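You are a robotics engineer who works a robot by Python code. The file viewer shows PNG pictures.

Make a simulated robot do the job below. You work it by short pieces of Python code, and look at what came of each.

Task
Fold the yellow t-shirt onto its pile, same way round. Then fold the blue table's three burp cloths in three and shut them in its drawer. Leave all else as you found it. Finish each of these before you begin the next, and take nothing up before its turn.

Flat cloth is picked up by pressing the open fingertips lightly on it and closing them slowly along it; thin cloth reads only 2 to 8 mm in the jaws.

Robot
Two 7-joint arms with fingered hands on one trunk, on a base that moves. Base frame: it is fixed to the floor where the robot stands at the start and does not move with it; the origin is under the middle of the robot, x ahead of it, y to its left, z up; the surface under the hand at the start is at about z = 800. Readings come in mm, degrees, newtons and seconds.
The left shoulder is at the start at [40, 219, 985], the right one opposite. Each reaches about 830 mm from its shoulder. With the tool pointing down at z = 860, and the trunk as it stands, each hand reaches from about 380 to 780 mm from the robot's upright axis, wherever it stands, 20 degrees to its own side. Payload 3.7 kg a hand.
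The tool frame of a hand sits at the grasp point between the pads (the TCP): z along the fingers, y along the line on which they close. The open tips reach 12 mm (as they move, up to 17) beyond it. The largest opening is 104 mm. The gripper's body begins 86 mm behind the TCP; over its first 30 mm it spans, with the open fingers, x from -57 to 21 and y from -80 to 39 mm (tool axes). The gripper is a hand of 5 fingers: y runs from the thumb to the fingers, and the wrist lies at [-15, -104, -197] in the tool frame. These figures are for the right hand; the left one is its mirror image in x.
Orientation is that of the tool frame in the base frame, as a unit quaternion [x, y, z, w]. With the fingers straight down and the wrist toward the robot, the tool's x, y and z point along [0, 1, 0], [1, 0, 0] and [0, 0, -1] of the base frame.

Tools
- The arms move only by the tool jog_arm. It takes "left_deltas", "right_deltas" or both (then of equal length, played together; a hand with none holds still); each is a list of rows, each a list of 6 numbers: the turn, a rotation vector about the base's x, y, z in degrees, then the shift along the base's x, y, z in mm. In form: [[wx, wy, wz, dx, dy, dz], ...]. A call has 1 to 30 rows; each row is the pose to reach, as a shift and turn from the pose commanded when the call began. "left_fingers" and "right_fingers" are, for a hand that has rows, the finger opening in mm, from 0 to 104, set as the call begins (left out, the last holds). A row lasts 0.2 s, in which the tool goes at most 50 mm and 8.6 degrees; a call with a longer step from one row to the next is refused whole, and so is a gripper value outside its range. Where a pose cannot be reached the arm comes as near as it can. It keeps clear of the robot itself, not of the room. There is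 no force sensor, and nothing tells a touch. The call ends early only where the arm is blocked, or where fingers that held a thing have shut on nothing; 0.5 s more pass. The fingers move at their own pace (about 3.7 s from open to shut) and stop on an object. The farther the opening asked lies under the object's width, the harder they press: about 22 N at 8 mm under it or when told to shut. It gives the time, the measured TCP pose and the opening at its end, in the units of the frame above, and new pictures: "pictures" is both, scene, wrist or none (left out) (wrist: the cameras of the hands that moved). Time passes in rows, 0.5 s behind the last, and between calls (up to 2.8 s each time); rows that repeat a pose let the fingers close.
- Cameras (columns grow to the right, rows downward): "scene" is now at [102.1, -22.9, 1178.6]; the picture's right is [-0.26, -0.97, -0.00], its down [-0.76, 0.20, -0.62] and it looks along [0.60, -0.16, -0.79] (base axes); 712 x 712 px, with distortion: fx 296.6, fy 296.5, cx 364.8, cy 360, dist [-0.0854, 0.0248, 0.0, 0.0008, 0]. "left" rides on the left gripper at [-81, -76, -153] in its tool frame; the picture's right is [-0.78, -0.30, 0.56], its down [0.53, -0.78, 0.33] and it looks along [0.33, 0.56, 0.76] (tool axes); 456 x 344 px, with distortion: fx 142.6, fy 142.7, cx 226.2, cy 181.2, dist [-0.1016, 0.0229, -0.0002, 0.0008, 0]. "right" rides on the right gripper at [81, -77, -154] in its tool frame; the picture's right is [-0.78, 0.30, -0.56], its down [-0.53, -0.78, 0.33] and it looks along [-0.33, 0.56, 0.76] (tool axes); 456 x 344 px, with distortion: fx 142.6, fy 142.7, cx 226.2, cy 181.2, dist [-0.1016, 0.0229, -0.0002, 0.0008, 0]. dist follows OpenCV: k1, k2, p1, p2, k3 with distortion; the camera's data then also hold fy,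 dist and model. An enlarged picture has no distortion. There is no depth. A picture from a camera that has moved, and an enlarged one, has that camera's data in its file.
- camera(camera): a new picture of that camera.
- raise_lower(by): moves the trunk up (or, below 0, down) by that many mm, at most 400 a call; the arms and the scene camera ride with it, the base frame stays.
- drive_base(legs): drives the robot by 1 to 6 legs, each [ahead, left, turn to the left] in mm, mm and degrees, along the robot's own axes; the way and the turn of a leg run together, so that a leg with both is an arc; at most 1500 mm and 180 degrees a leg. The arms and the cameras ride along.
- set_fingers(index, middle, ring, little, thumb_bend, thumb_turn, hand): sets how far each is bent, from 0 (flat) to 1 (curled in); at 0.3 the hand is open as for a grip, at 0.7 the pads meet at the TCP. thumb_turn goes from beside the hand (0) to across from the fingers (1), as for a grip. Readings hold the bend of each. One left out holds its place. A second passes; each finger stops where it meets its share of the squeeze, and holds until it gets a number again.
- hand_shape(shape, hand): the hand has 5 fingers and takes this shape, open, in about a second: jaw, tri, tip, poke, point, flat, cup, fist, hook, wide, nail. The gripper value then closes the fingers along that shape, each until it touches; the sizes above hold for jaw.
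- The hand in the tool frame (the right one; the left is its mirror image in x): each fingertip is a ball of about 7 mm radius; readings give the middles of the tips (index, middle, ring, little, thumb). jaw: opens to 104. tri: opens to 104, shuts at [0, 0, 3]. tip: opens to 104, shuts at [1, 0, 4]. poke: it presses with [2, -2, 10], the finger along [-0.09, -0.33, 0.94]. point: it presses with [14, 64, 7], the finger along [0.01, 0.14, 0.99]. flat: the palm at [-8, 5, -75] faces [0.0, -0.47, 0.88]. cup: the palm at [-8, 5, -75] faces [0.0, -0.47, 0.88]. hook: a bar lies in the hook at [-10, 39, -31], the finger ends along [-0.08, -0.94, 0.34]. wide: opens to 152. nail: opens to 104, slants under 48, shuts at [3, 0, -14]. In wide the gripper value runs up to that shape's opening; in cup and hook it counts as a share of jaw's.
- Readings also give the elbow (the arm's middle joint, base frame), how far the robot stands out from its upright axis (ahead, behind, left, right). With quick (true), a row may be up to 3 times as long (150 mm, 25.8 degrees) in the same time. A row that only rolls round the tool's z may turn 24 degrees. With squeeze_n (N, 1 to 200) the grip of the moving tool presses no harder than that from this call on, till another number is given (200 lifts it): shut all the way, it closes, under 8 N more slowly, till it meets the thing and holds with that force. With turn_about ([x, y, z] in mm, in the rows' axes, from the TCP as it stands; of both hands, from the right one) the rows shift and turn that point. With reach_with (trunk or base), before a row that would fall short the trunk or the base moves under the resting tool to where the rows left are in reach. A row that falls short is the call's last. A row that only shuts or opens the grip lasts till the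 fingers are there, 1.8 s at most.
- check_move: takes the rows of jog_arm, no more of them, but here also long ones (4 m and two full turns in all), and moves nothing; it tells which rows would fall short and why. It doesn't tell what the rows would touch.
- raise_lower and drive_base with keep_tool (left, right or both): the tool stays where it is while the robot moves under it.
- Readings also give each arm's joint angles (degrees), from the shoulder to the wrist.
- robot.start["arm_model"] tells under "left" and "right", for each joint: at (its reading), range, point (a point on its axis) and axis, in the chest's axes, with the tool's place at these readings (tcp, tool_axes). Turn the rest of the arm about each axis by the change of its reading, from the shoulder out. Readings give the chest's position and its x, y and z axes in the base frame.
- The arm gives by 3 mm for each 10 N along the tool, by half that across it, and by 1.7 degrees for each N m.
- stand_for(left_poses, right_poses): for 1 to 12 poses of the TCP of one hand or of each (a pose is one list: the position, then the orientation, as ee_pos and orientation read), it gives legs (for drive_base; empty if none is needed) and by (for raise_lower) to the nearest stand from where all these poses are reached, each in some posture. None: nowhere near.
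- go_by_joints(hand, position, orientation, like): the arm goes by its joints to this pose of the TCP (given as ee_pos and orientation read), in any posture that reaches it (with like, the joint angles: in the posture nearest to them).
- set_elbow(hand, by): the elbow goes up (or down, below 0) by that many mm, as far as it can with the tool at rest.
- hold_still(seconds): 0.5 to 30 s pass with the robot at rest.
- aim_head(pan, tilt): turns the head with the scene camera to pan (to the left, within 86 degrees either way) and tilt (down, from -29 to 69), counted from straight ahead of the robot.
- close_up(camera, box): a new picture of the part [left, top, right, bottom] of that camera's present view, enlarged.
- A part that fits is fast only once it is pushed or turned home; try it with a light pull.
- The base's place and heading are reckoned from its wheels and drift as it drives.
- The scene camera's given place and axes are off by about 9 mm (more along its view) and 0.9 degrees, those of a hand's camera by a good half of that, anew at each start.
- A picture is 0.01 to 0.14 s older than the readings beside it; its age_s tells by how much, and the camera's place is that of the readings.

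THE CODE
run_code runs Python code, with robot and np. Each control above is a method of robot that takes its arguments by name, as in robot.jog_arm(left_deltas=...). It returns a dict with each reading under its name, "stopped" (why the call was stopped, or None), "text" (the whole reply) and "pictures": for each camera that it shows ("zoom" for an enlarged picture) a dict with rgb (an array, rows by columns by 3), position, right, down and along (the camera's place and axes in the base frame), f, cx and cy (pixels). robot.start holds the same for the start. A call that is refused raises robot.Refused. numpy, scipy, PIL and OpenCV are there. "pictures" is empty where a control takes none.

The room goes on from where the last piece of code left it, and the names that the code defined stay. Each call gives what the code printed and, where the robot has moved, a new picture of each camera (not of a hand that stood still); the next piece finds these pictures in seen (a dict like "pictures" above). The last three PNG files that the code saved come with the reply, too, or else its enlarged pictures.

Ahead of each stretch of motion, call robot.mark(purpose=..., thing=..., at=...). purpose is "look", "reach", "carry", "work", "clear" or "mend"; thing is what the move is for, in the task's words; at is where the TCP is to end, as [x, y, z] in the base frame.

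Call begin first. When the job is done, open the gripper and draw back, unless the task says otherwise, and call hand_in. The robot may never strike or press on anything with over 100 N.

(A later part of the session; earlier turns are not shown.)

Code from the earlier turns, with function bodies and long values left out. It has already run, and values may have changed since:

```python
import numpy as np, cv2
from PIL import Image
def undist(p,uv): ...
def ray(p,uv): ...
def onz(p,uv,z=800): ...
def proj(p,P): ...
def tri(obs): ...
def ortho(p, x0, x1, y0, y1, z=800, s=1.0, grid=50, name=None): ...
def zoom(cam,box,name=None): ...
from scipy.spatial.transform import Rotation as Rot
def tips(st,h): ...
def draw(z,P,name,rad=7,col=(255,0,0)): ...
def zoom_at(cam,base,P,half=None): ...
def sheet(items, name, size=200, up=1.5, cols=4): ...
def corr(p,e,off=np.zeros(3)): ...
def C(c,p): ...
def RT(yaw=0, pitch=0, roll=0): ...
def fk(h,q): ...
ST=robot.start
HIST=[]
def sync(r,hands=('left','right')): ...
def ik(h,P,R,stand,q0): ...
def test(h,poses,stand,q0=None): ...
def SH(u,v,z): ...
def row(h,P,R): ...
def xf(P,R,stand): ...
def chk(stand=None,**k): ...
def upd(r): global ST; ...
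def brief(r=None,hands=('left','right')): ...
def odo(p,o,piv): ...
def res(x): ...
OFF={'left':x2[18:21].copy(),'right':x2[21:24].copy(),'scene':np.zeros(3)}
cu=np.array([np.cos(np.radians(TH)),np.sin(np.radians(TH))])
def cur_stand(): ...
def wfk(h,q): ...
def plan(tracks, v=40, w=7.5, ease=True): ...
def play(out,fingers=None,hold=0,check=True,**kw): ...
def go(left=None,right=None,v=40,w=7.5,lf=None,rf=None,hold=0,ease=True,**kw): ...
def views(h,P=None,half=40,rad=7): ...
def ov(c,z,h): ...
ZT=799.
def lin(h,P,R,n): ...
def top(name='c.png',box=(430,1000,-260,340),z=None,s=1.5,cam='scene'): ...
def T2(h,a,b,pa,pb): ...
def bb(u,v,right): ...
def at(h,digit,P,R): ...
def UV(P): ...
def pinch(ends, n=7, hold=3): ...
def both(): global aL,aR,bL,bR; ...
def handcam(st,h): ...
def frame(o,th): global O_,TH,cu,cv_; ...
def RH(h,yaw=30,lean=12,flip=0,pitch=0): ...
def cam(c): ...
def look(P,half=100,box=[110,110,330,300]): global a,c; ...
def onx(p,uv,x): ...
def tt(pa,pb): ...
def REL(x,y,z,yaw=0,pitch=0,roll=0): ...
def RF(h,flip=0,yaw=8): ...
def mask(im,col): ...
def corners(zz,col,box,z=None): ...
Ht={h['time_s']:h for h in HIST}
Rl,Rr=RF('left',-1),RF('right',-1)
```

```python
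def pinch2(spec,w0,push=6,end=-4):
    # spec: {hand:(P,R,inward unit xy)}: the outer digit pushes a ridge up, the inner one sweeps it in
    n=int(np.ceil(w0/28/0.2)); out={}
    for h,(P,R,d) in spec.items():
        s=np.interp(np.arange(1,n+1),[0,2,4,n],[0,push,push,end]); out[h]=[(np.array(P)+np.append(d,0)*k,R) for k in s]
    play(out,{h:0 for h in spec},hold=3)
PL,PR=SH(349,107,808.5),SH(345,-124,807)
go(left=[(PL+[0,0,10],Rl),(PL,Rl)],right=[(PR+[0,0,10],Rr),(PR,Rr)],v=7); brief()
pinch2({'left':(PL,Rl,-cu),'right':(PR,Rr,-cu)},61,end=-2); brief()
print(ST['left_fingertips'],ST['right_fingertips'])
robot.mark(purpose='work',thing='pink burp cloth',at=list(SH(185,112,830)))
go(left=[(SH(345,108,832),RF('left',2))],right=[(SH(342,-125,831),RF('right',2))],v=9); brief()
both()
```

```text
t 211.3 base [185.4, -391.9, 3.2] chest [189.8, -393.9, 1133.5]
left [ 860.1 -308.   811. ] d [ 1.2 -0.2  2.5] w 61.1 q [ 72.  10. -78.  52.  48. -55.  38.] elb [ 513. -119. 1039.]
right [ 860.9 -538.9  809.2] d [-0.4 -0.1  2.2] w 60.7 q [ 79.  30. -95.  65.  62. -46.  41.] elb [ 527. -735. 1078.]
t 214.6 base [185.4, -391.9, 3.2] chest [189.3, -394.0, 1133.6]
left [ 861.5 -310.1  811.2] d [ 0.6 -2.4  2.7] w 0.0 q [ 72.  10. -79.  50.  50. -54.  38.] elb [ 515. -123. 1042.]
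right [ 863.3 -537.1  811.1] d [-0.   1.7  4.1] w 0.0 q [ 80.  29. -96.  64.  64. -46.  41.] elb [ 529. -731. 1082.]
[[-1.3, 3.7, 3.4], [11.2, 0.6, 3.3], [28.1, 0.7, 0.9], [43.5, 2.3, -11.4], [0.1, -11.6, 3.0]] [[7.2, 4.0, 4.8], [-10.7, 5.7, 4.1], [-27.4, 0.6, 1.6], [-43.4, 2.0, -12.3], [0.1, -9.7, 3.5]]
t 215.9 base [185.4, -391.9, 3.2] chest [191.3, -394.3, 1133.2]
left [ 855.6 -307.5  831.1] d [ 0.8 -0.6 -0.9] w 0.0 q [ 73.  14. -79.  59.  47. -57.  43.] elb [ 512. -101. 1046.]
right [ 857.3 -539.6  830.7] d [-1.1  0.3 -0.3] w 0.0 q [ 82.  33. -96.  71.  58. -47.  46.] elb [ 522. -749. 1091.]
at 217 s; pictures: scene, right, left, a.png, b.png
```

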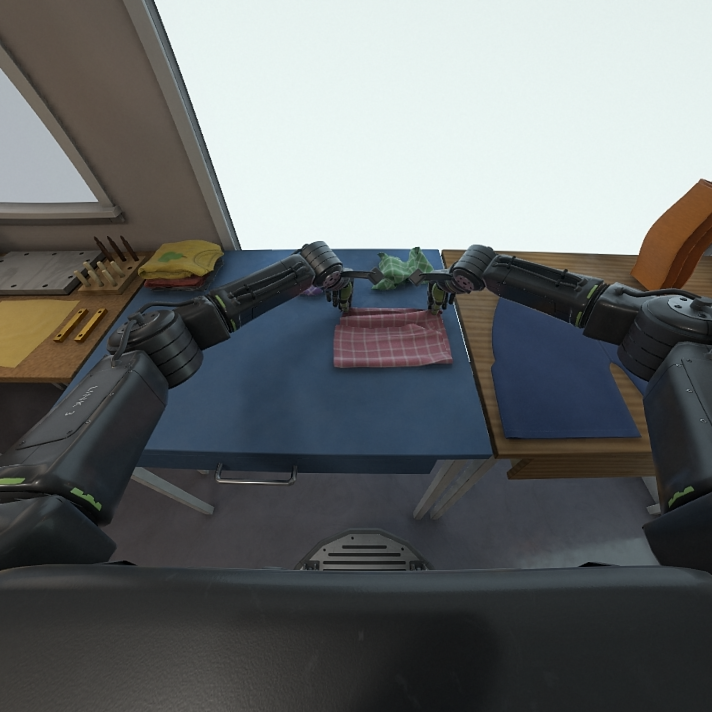

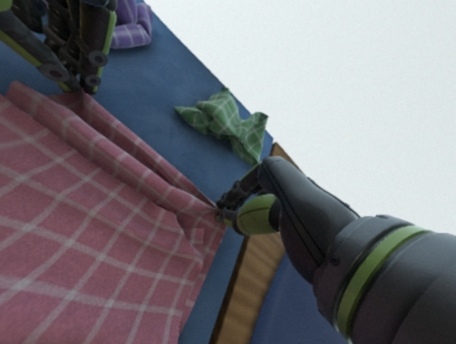

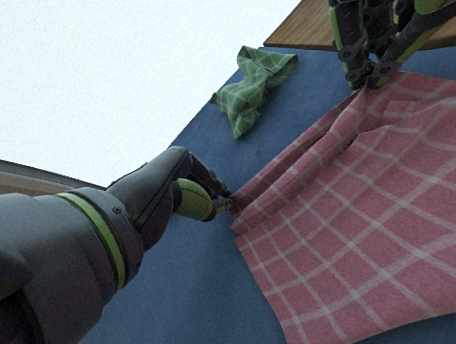

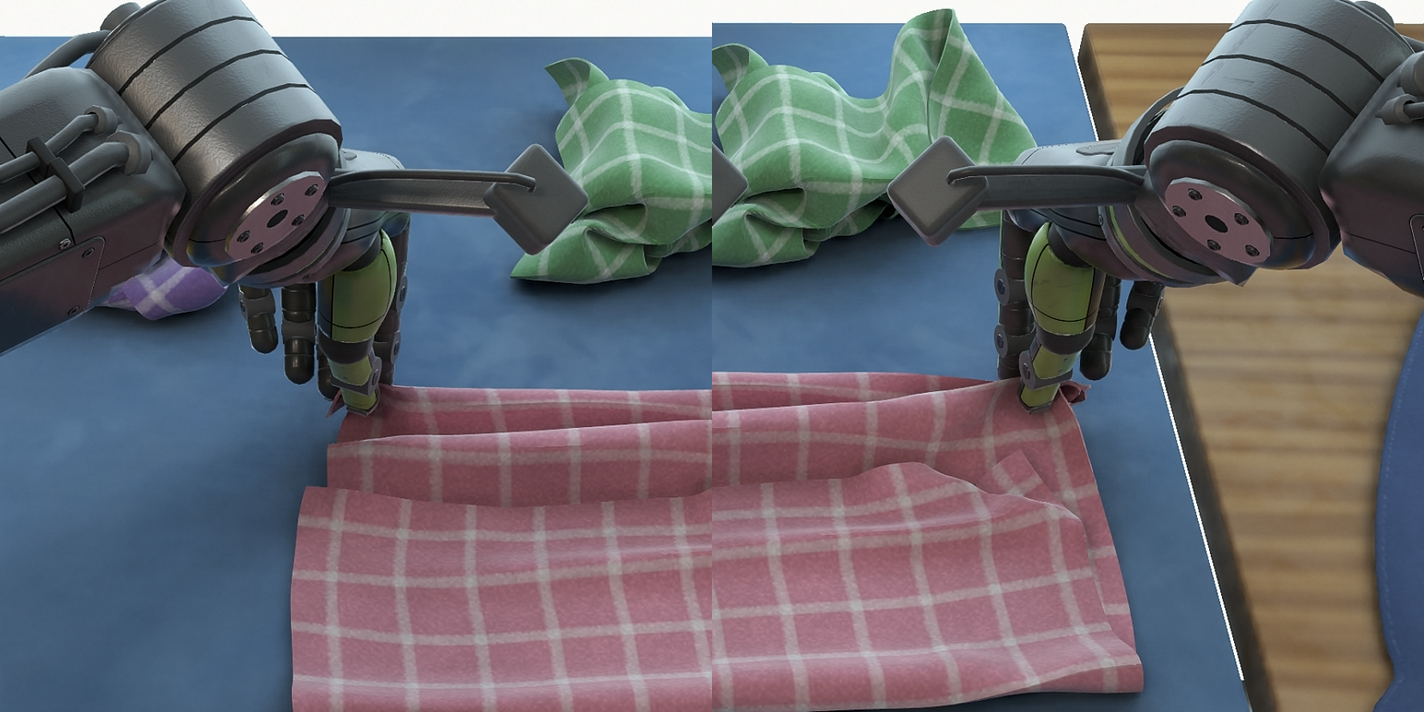

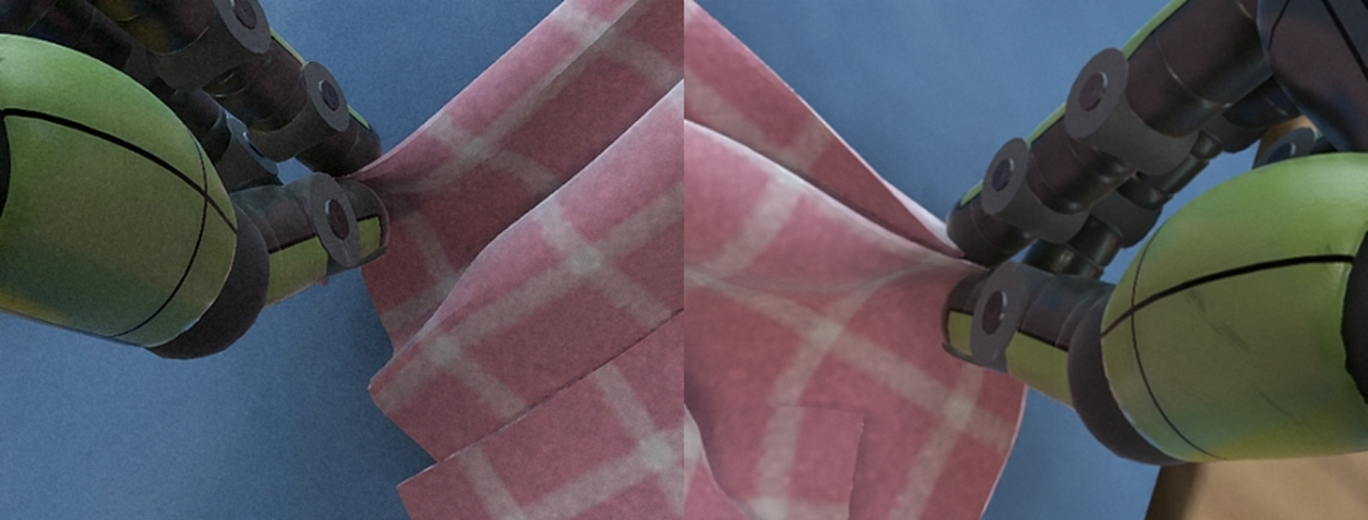

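```python
go(left=[(SH(336,110,860),RF('left',6)),(SH(312,112,880),RF('left',12))],right=[(SH(336,-126,848),RF('right',6)),(SH(318,-128,858),RF('right',12))],v=12); brief()
both(); zz=top(box=(600,960,-620,-220),z=ZT+5,s=2)
```

```text
t 222.0 base [185.4, -391.9, 3.2] chest [190.4, -394.1, 1131.1]
left [ 822.3 -305.7  879.9] d [ 0.5 -1.9 -0.1] w 0.0 q [ 74.  23. -80.  83.  34. -62.  58.] elb [ 496.  -49. 1051.]
right [ 833.4 -540.1  859. ] d [-1.   3.5  1. ] w 0.0 q [ 82.  41. -96.  89.  39. -48.  64.] elb [ 500. -788. 1093.]
at 225 s; pictures: scene, right, left, a.png, b.png, c.png
```

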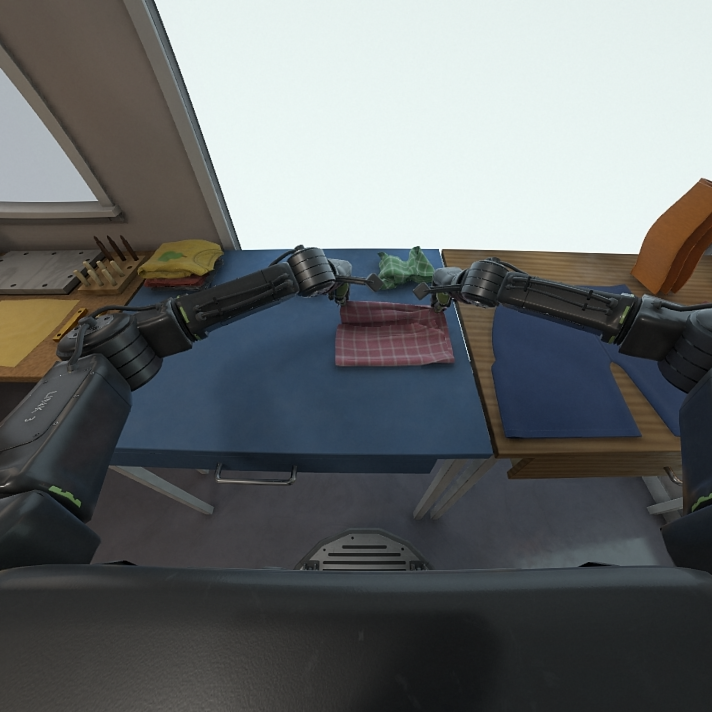

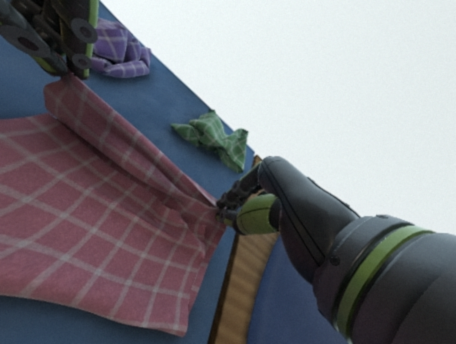

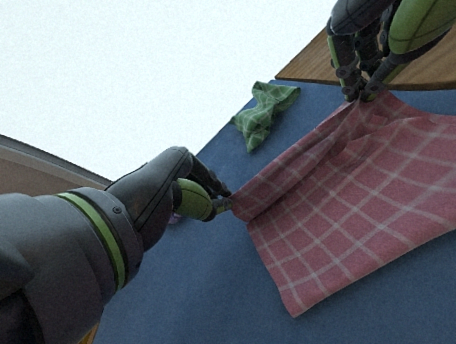

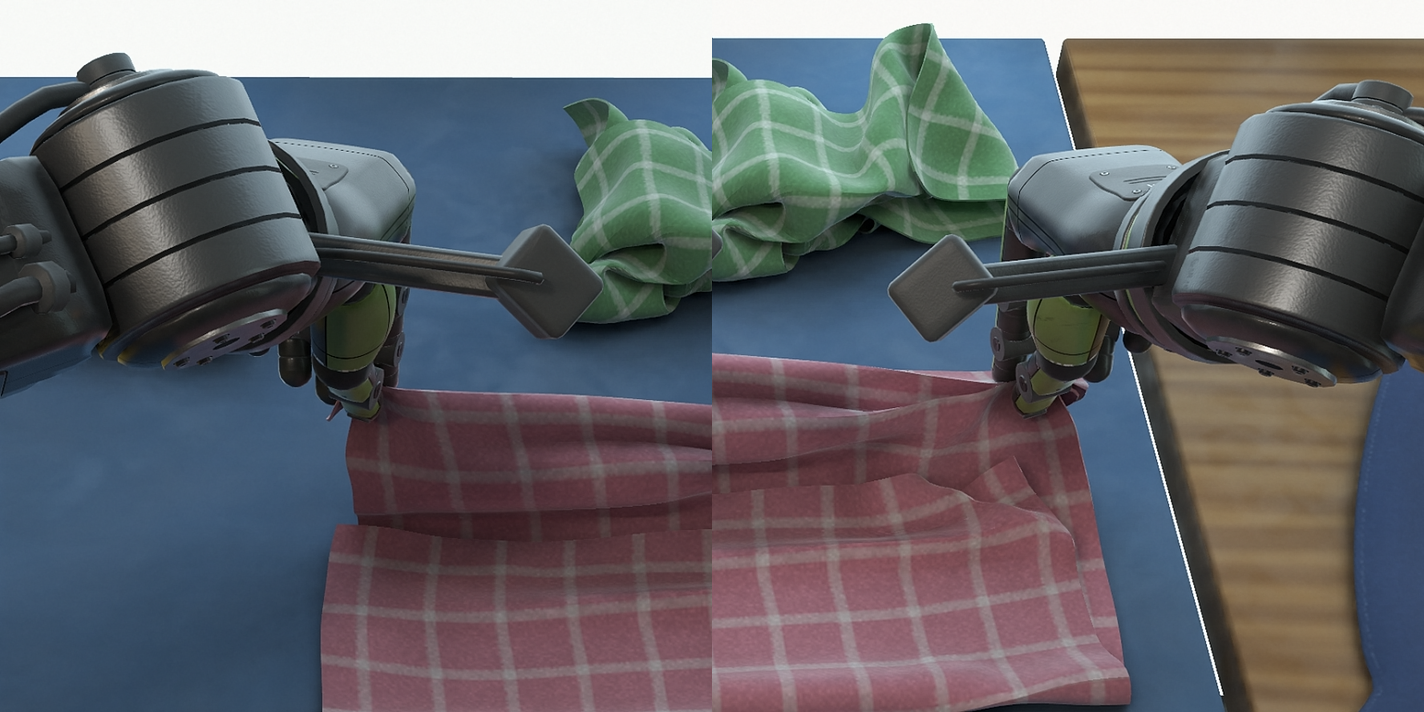

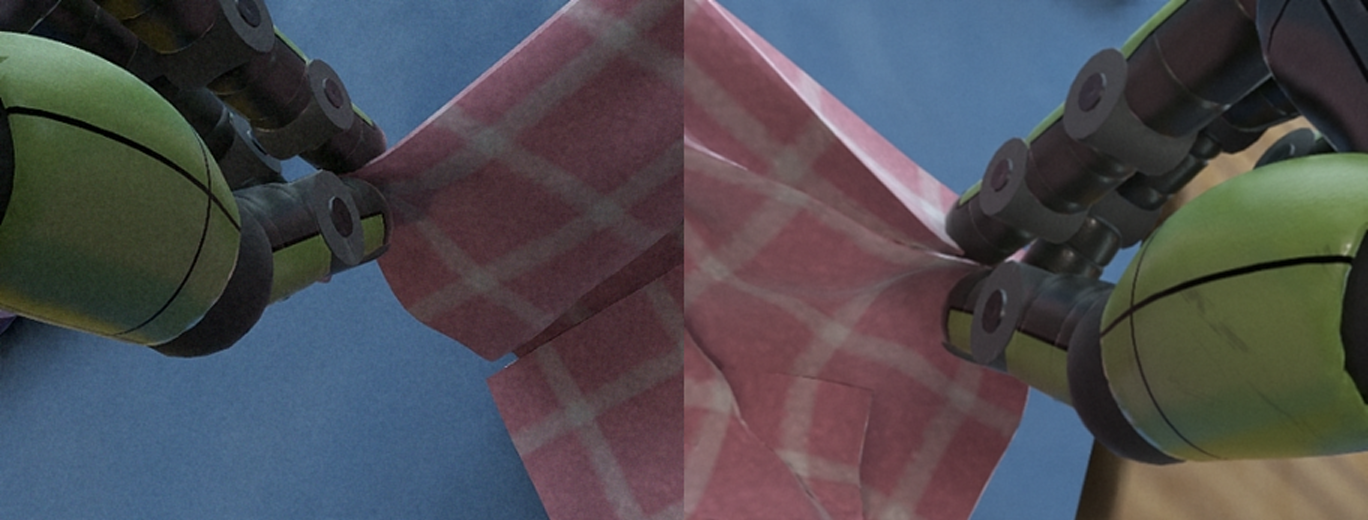

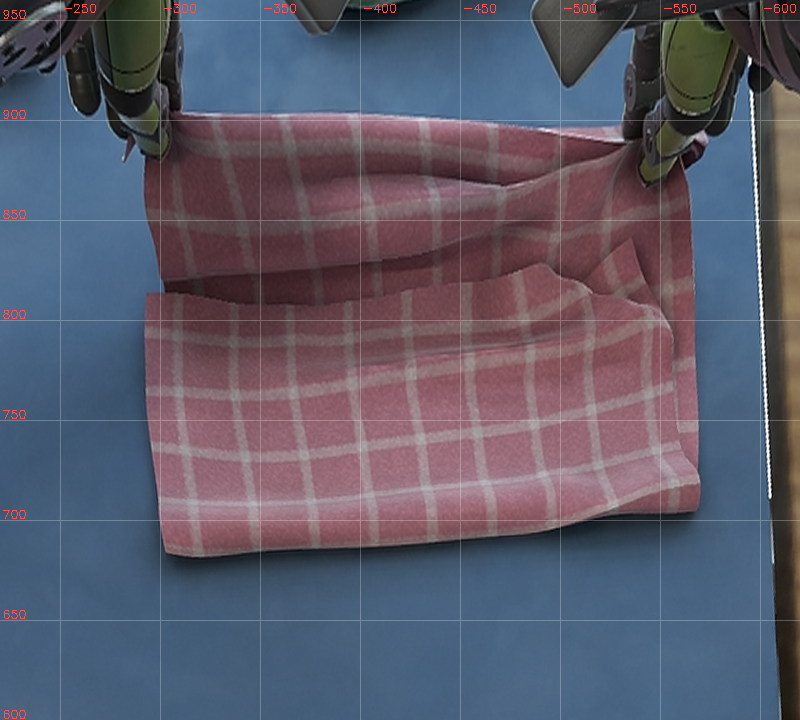

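```python
go(left=[(SH(272,110,872),RF('left',22)),(SH(242,108,848),RF('left',30)),(SH(230,108,828),RF('left',34))],
   right=[(SH(298,-124,852),RF('right',22)),(SH(282,-124,840),RF('right',30)),(SH(274,-124,828),RF('right',34))],v=13); brief()
robot.mark(purpose='clear',thing='pink burp cloth',at=list(SH(170,110,830)))
go(left=[(SH(218,108,828),RF('left',22))],right=[(SH(258,-124,830),RF('right',22))],v=3,lf=30,rf=36,hold=1); brief()
both(); zz=top(box=(600,960,-620,-220),z=ZT+8,s=2)
for h in('left','right'): print(h,UV(tips(ST,h)+OFF[h]))
```

```text
t 229.9 base [185.4, -391.9, 3.2] chest [189.8, -394.0, 1133.5]
left [ 740.4 -310.8  827.6] d [ 0.5 -0.7 -0.4] w 0.0 q [ 56.  31. -87. 106. -14. -69.  84.] elb [441. -15. 976.]
right [ 789.4 -540.4  828.4] d [-1.   0.4  0.4] w 0.0 q [ 63.  47. -93. 104. -12. -54.  93.] elb [ 456. -817. 1028.]
t 231.9 base [185.4, -391.9, 3.2] chest [189.9, -394.1, 1133.2]
left [ 728.6 -310.   827.6] d [ 0.7  0.5 -0.4] w 31.1 q [ 60.  31. -85. 107.   5. -70.  77.] elb [452. -11. 996.]
right [ 773.7 -541.   830.2] d [-0.7  0.2  0.2] w 35.9 q [ 70.  48. -94. 106.  10. -55.  82.] elb [ 464. -820. 1054.]
left [[239.   97.2 831.6]
 [240.6 114.1 833.1]
 [241.4 131.  837.1]
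 [241.6 144.8 851.5]
 [197.6 109.2 816.5]]
right [[ 281.6 -109.4  835. ]
 [ 283.  -125.2  835.9]
 [ 284.1 -141.7  841.6]
 [ 283.6 -158.4  853.9]
 [ 233.9 -122.1  817. ]]
at 232 s; pictures: scene, right, left, a.png, b.png, c.png
```

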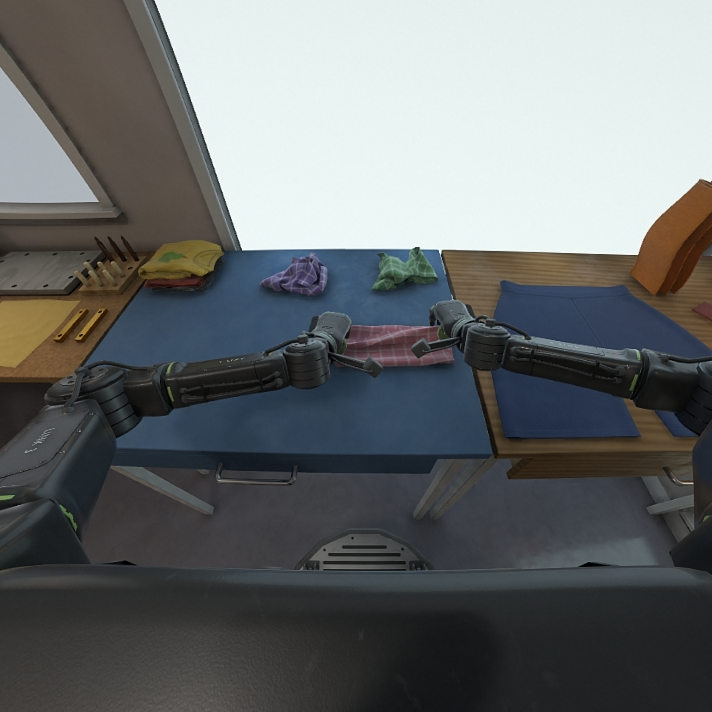

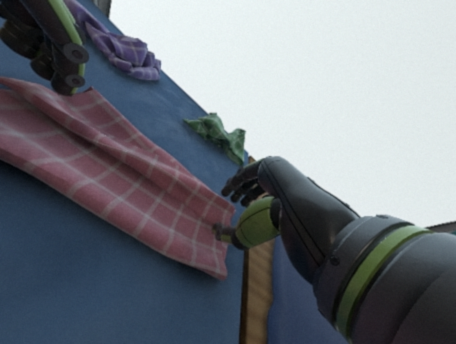

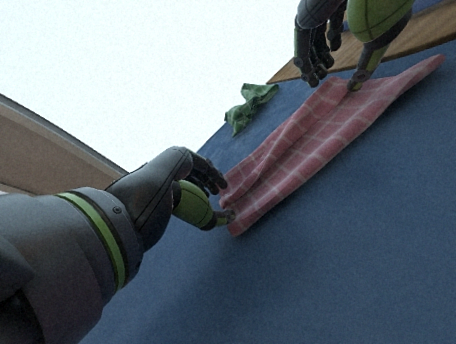

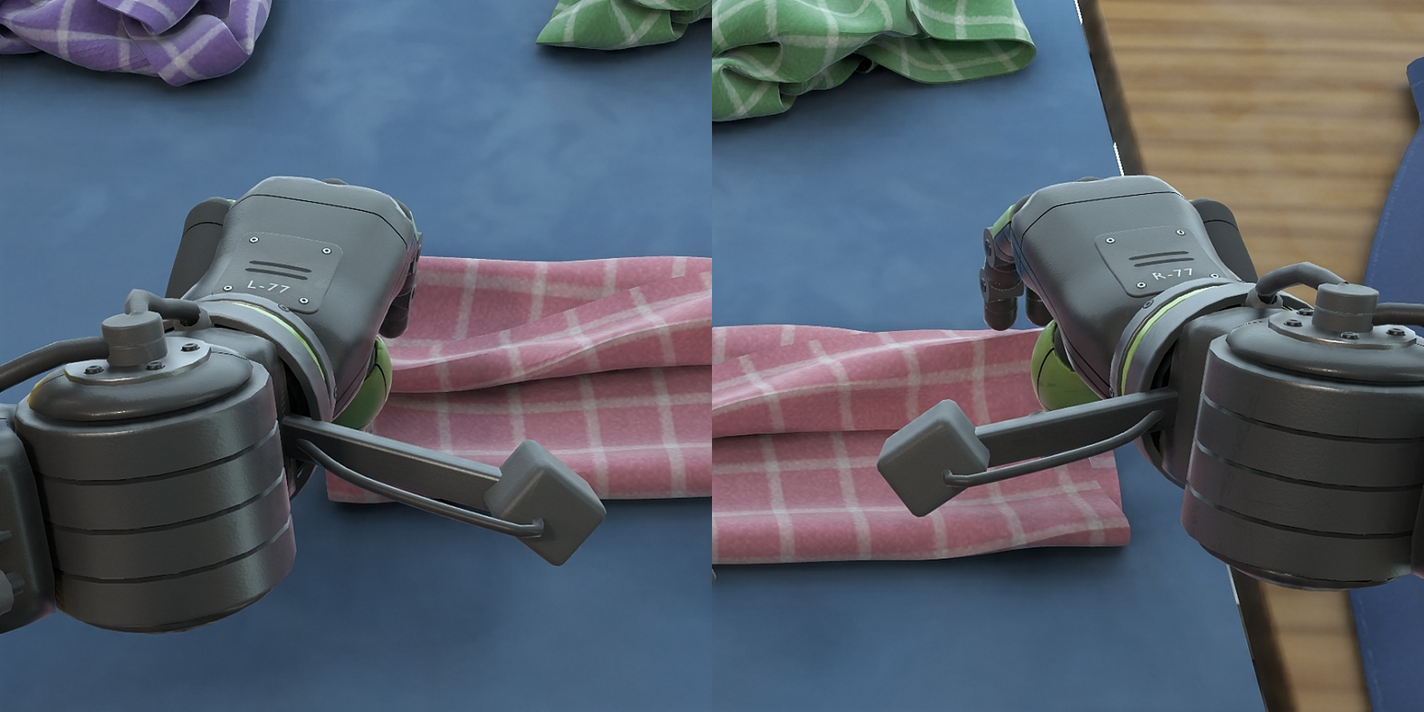

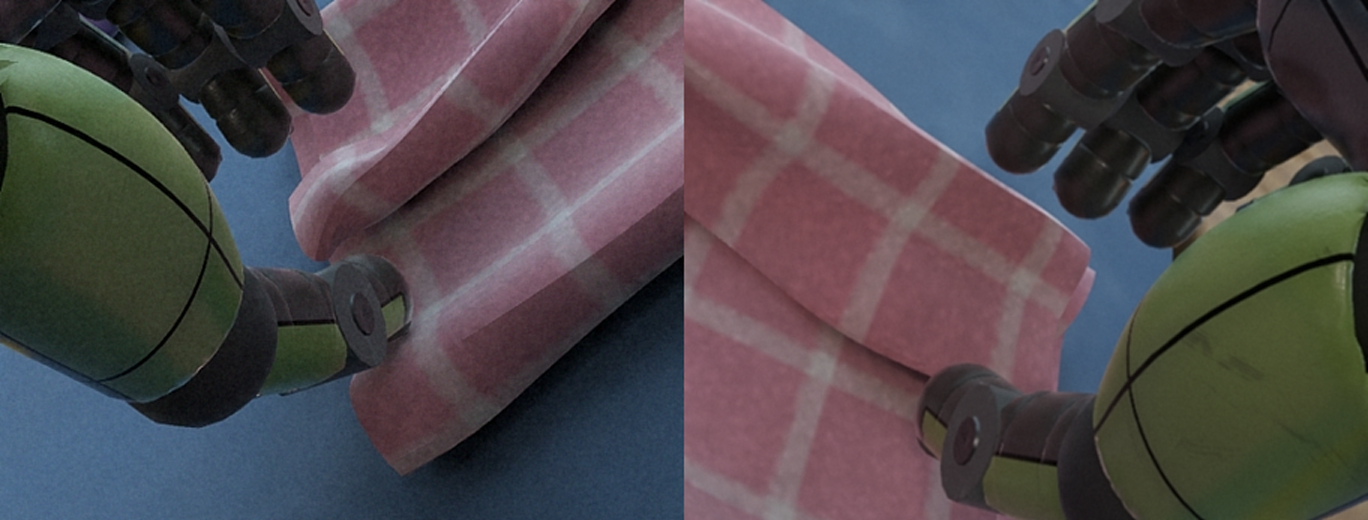

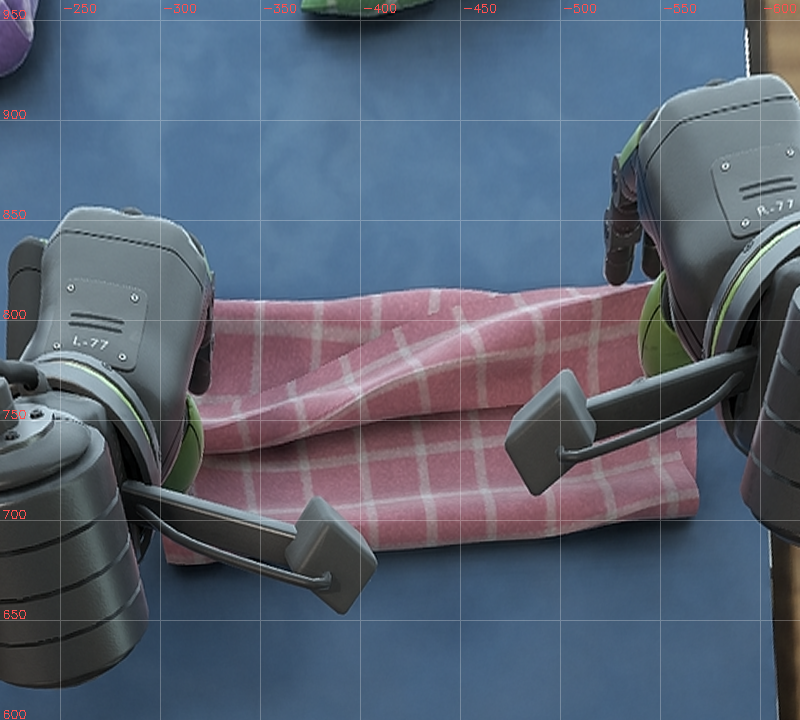

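```python
s=cam('scene'); l=cam('left'); r_=cam('right')
P=[812,-500,815]
za=zoom_at('scene',s,P); zb=zoom_at('right',r_,P,50); zc=zoom_at('left',l,P,40)
Image.fromarray(za['rgb']).save('a.png')
Image.fromarray(cv2.resize(np.hstack([zc['rgb'],zb['rgb']]),None,fx=1.5,fy=1.5,interpolation=cv2.INTER_CUBIC)).save('b.png')
```

```text
at 232 s; pictures: a.png, b.png
```

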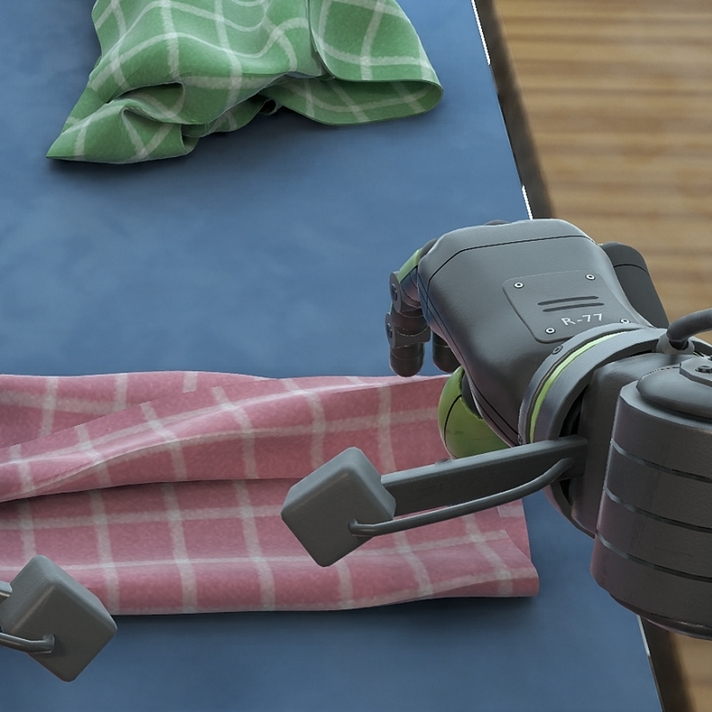

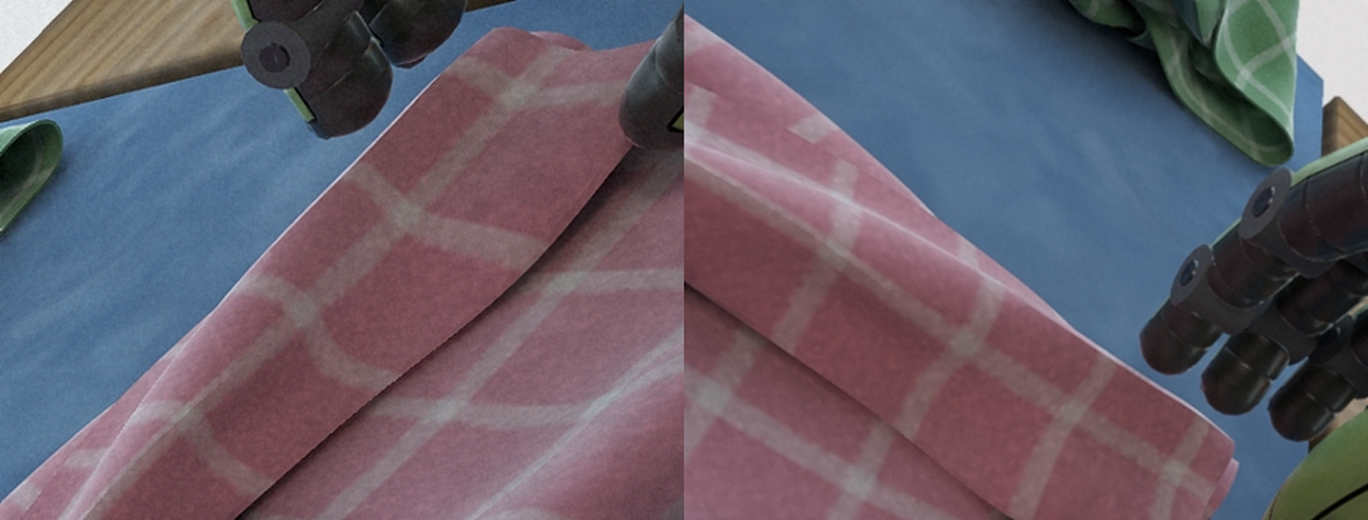

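```python
A_,B_,C_=C('scene',za),C('right',zb),C('left',zc)
def t3(ps,pr,pl):
    o=[]
    if ps:o.append((A_,ps))
    if pr:o.append((B_,((pr[0]-684)/1.5,pr[1]/1.5)))
    if pl:o.append((C_,(pl[0]/1.5,pl[1]/1.5)))
    X,e=tri(o); return X,e,UV(X)[0]
print(t3((385,419),(1072,410),(405,216)))
print(t3((320,426),(965,345),(302,312)))
print(t3((386,388),(1112,360),(352,172)))
print(t3(None,(1232,442),(497,29)))
print(t3((386,470),(1018,518),(545,247)))
print(t3((218,388),(843,160),None))
```

```text
(array([ 792.3, -518.8,  809.1]), [2.4, 3.9, 3.6], array([ 276.5, -102.1,  809.1]))
(array([ 784.4, -491.3,  811.6]), [2.4, 3.5, 3.6], array([269.4, -74.4, 811.6]))
(array([ 799.4, -517.8,  820.5]), [2.7, 4.2, 4.0], array([ 283.7, -101.2,  820.5]))
(array([ 826.7, -566.7,  809. ]), [3.0, 3.0], array([ 309.6, -150.9,  809. ]))
(array([ 766.5, -519.8,  802.1]), [2.9, 4.5, 1.7], array([ 250.8, -102.4,  802.1]))
(array([ 806.7, -450.4,  807.8]), [1.8, 1.8], array([292.9, -34.1, 807.8]))
at 232 s; pictures: none, as the robot has not moved
```

```python
robot.mark(purpose='mend',thing='pink burp cloth',at=list(SH(222,-124,828)))
Rl=RF('left',-10); Rr=RF('right',3)
go(left=[at('left','f',SH(250,104,836),RF('left',5)),at('left','f',SH(260,104,828),Rl),at('left','f',SH(258,104,815),Rl)],
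   right=[(SH(276,-124,838),RF('right',10)),(SH(288,-125,830),Rr),(SH(288,-125,818.5),Rr)],v=12); brief()
play({'right':lin('right',SH(287,-125,818),Rr,6)},{'right':0},hold=2); brief()
go(right=[(SH(280,-125,838),RF('right',8))],v=9); 
both(); zz=top(box=(600,960,-620,-220),z=ZT+8,s=2)
```

```text
t 233.8 base [185.4, -391.9, 3.2] chest [190.6, -394.2, 1133.5]
left [ 748.9 -311.3  822.6] d [ 1.2 -0.1 -0.1] w 31.1 q [ 71.  22. -79.  82.  52. -72.  52.] elb [ 495.  -55. 1039.]
right [ 803.4 -541.8  818.5] d [-1.  -0.4  0. ] w 35.9 q [ 80.  40. -97.  88.  47. -50.  60.] elb [ 500. -786. 1086.]
t 237.2 base [185.4, -391.9, 3.2] chest [190.5, -394.1, 1133.5]
left [ 748.7 -310.8  822.4] d [ 1.   0.4 -0.3] w 31.1 q [ 71.  22. -79.  82.  52. -72.  52.] elb [ 494.  -55. 1039.]
right [ 802.4 -541.5  818.3] d [-1.  -0.1  0.3] w 0.0 q [ 80.  40. -97.  88.  47. -50.  60.] elb [ 500. -786. 1086.]
at 238 s; pictures: scene, right, left, a.png, b.png, c.png
```

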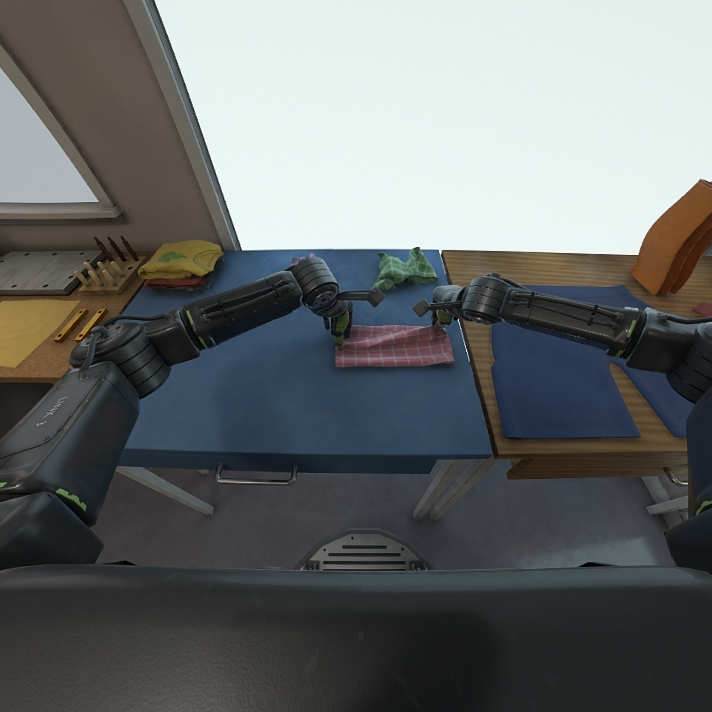

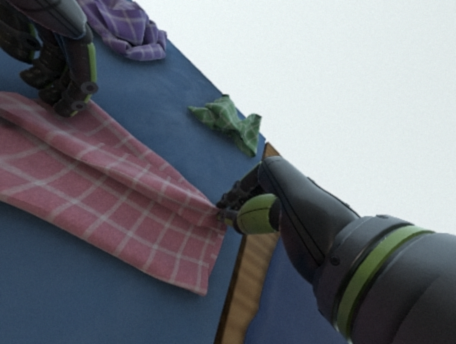

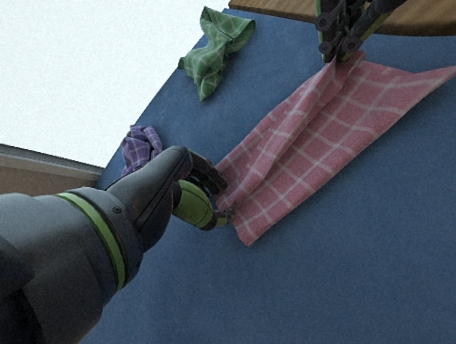

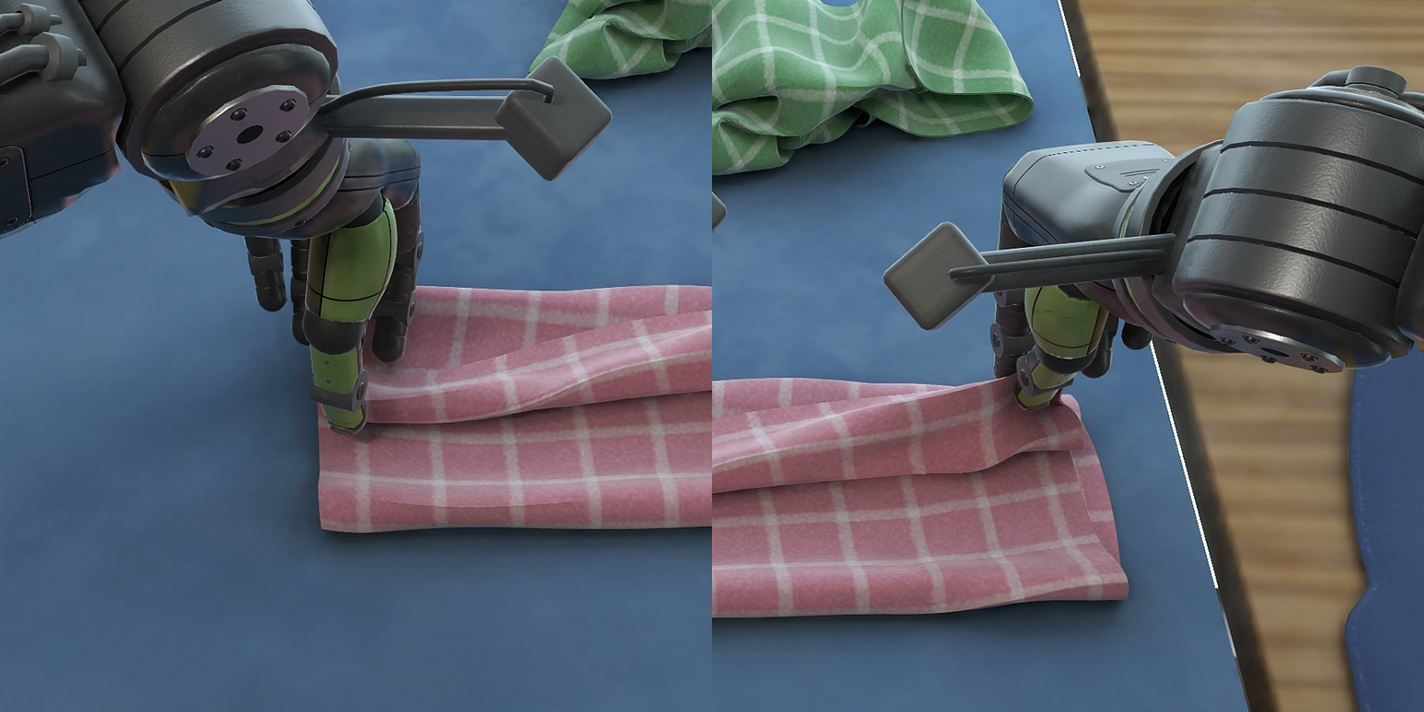

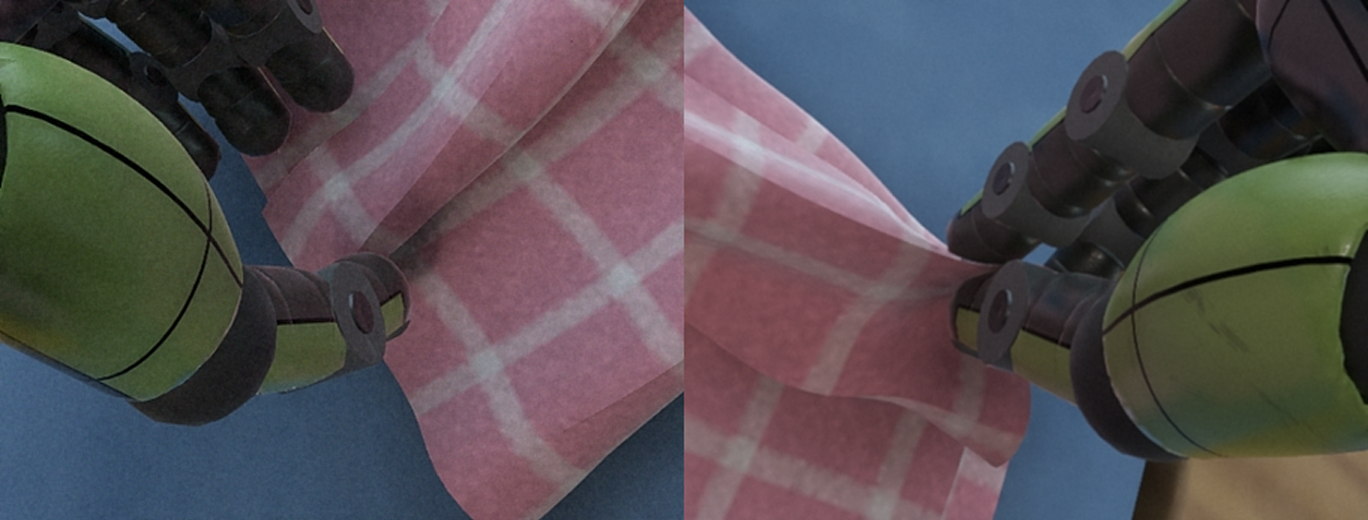

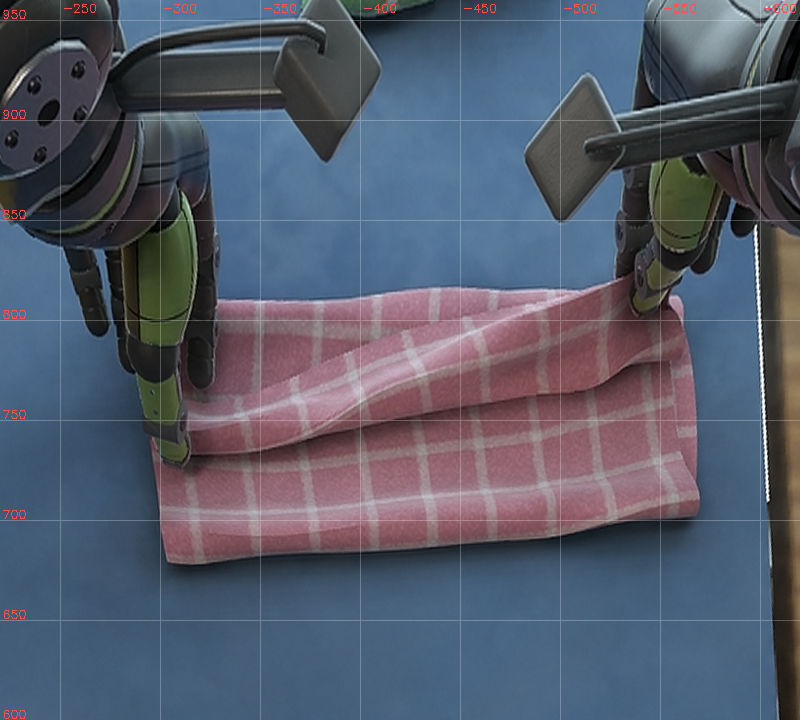

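```python
go(left=[at('left','f',SH(252,104,812.5),Rl),at('left','f',SH(228,104,814),Rl),at('left','f',SH(202,104,817),Rl)],
   right=[(SH(262,-125,846),RF('right',16)),(SH(238,-125,843),RF('right',28)),(SH(224,-125,828),RF('right',36))],v=9); brief()
go(left=[at('left','f',SH(190,106,835),RF('left',-5))],right=[(SH(212,-125,828),RF('right',24))],v=4,rf=30,hold=1); brief()
both(); zz=top(box=(600,960,-620,-220),z=ZT+8,s=2)
```

```text
t 240.5 base [185.4, -391.9, 3.2] chest [190.1, -394.2, 1133.8]
left [ 692.3 -312.5  824.3] d [ 0.6  0.3 -0.4] w 31.1 q [ 69.  27. -80.  97.  49. -77.  60.] elb [ 480.  -29. 1034.]
right [ 739.8 -543.2  828.2] d [-0.6 -0.   0.2] w 0.0 q [ 61.  51. -96. 114. -19. -62.  96.] elb [ 439. -834. 1029.]
t 242.3 base [185.4, -391.9, 3.2] chest [189.9, -394.2, 1133.7]
left [ 680.3 -310.6  840.7] d [ 1.2  0.5 -0.1] w 31.1 q [ 69.  30. -80. 105.  44. -79.  65.] elb [ 473.  -16. 1036.]
right [ 727.2 -543.5  827.9] d [-1.2  0.  -0.1] w 30.0 q [ 67.  52. -95. 116.   2. -60.  87.] elb [ 445. -837. 1049.]
at 242 s; pictures: scene, right, left, a.png, b.png, c.png
```

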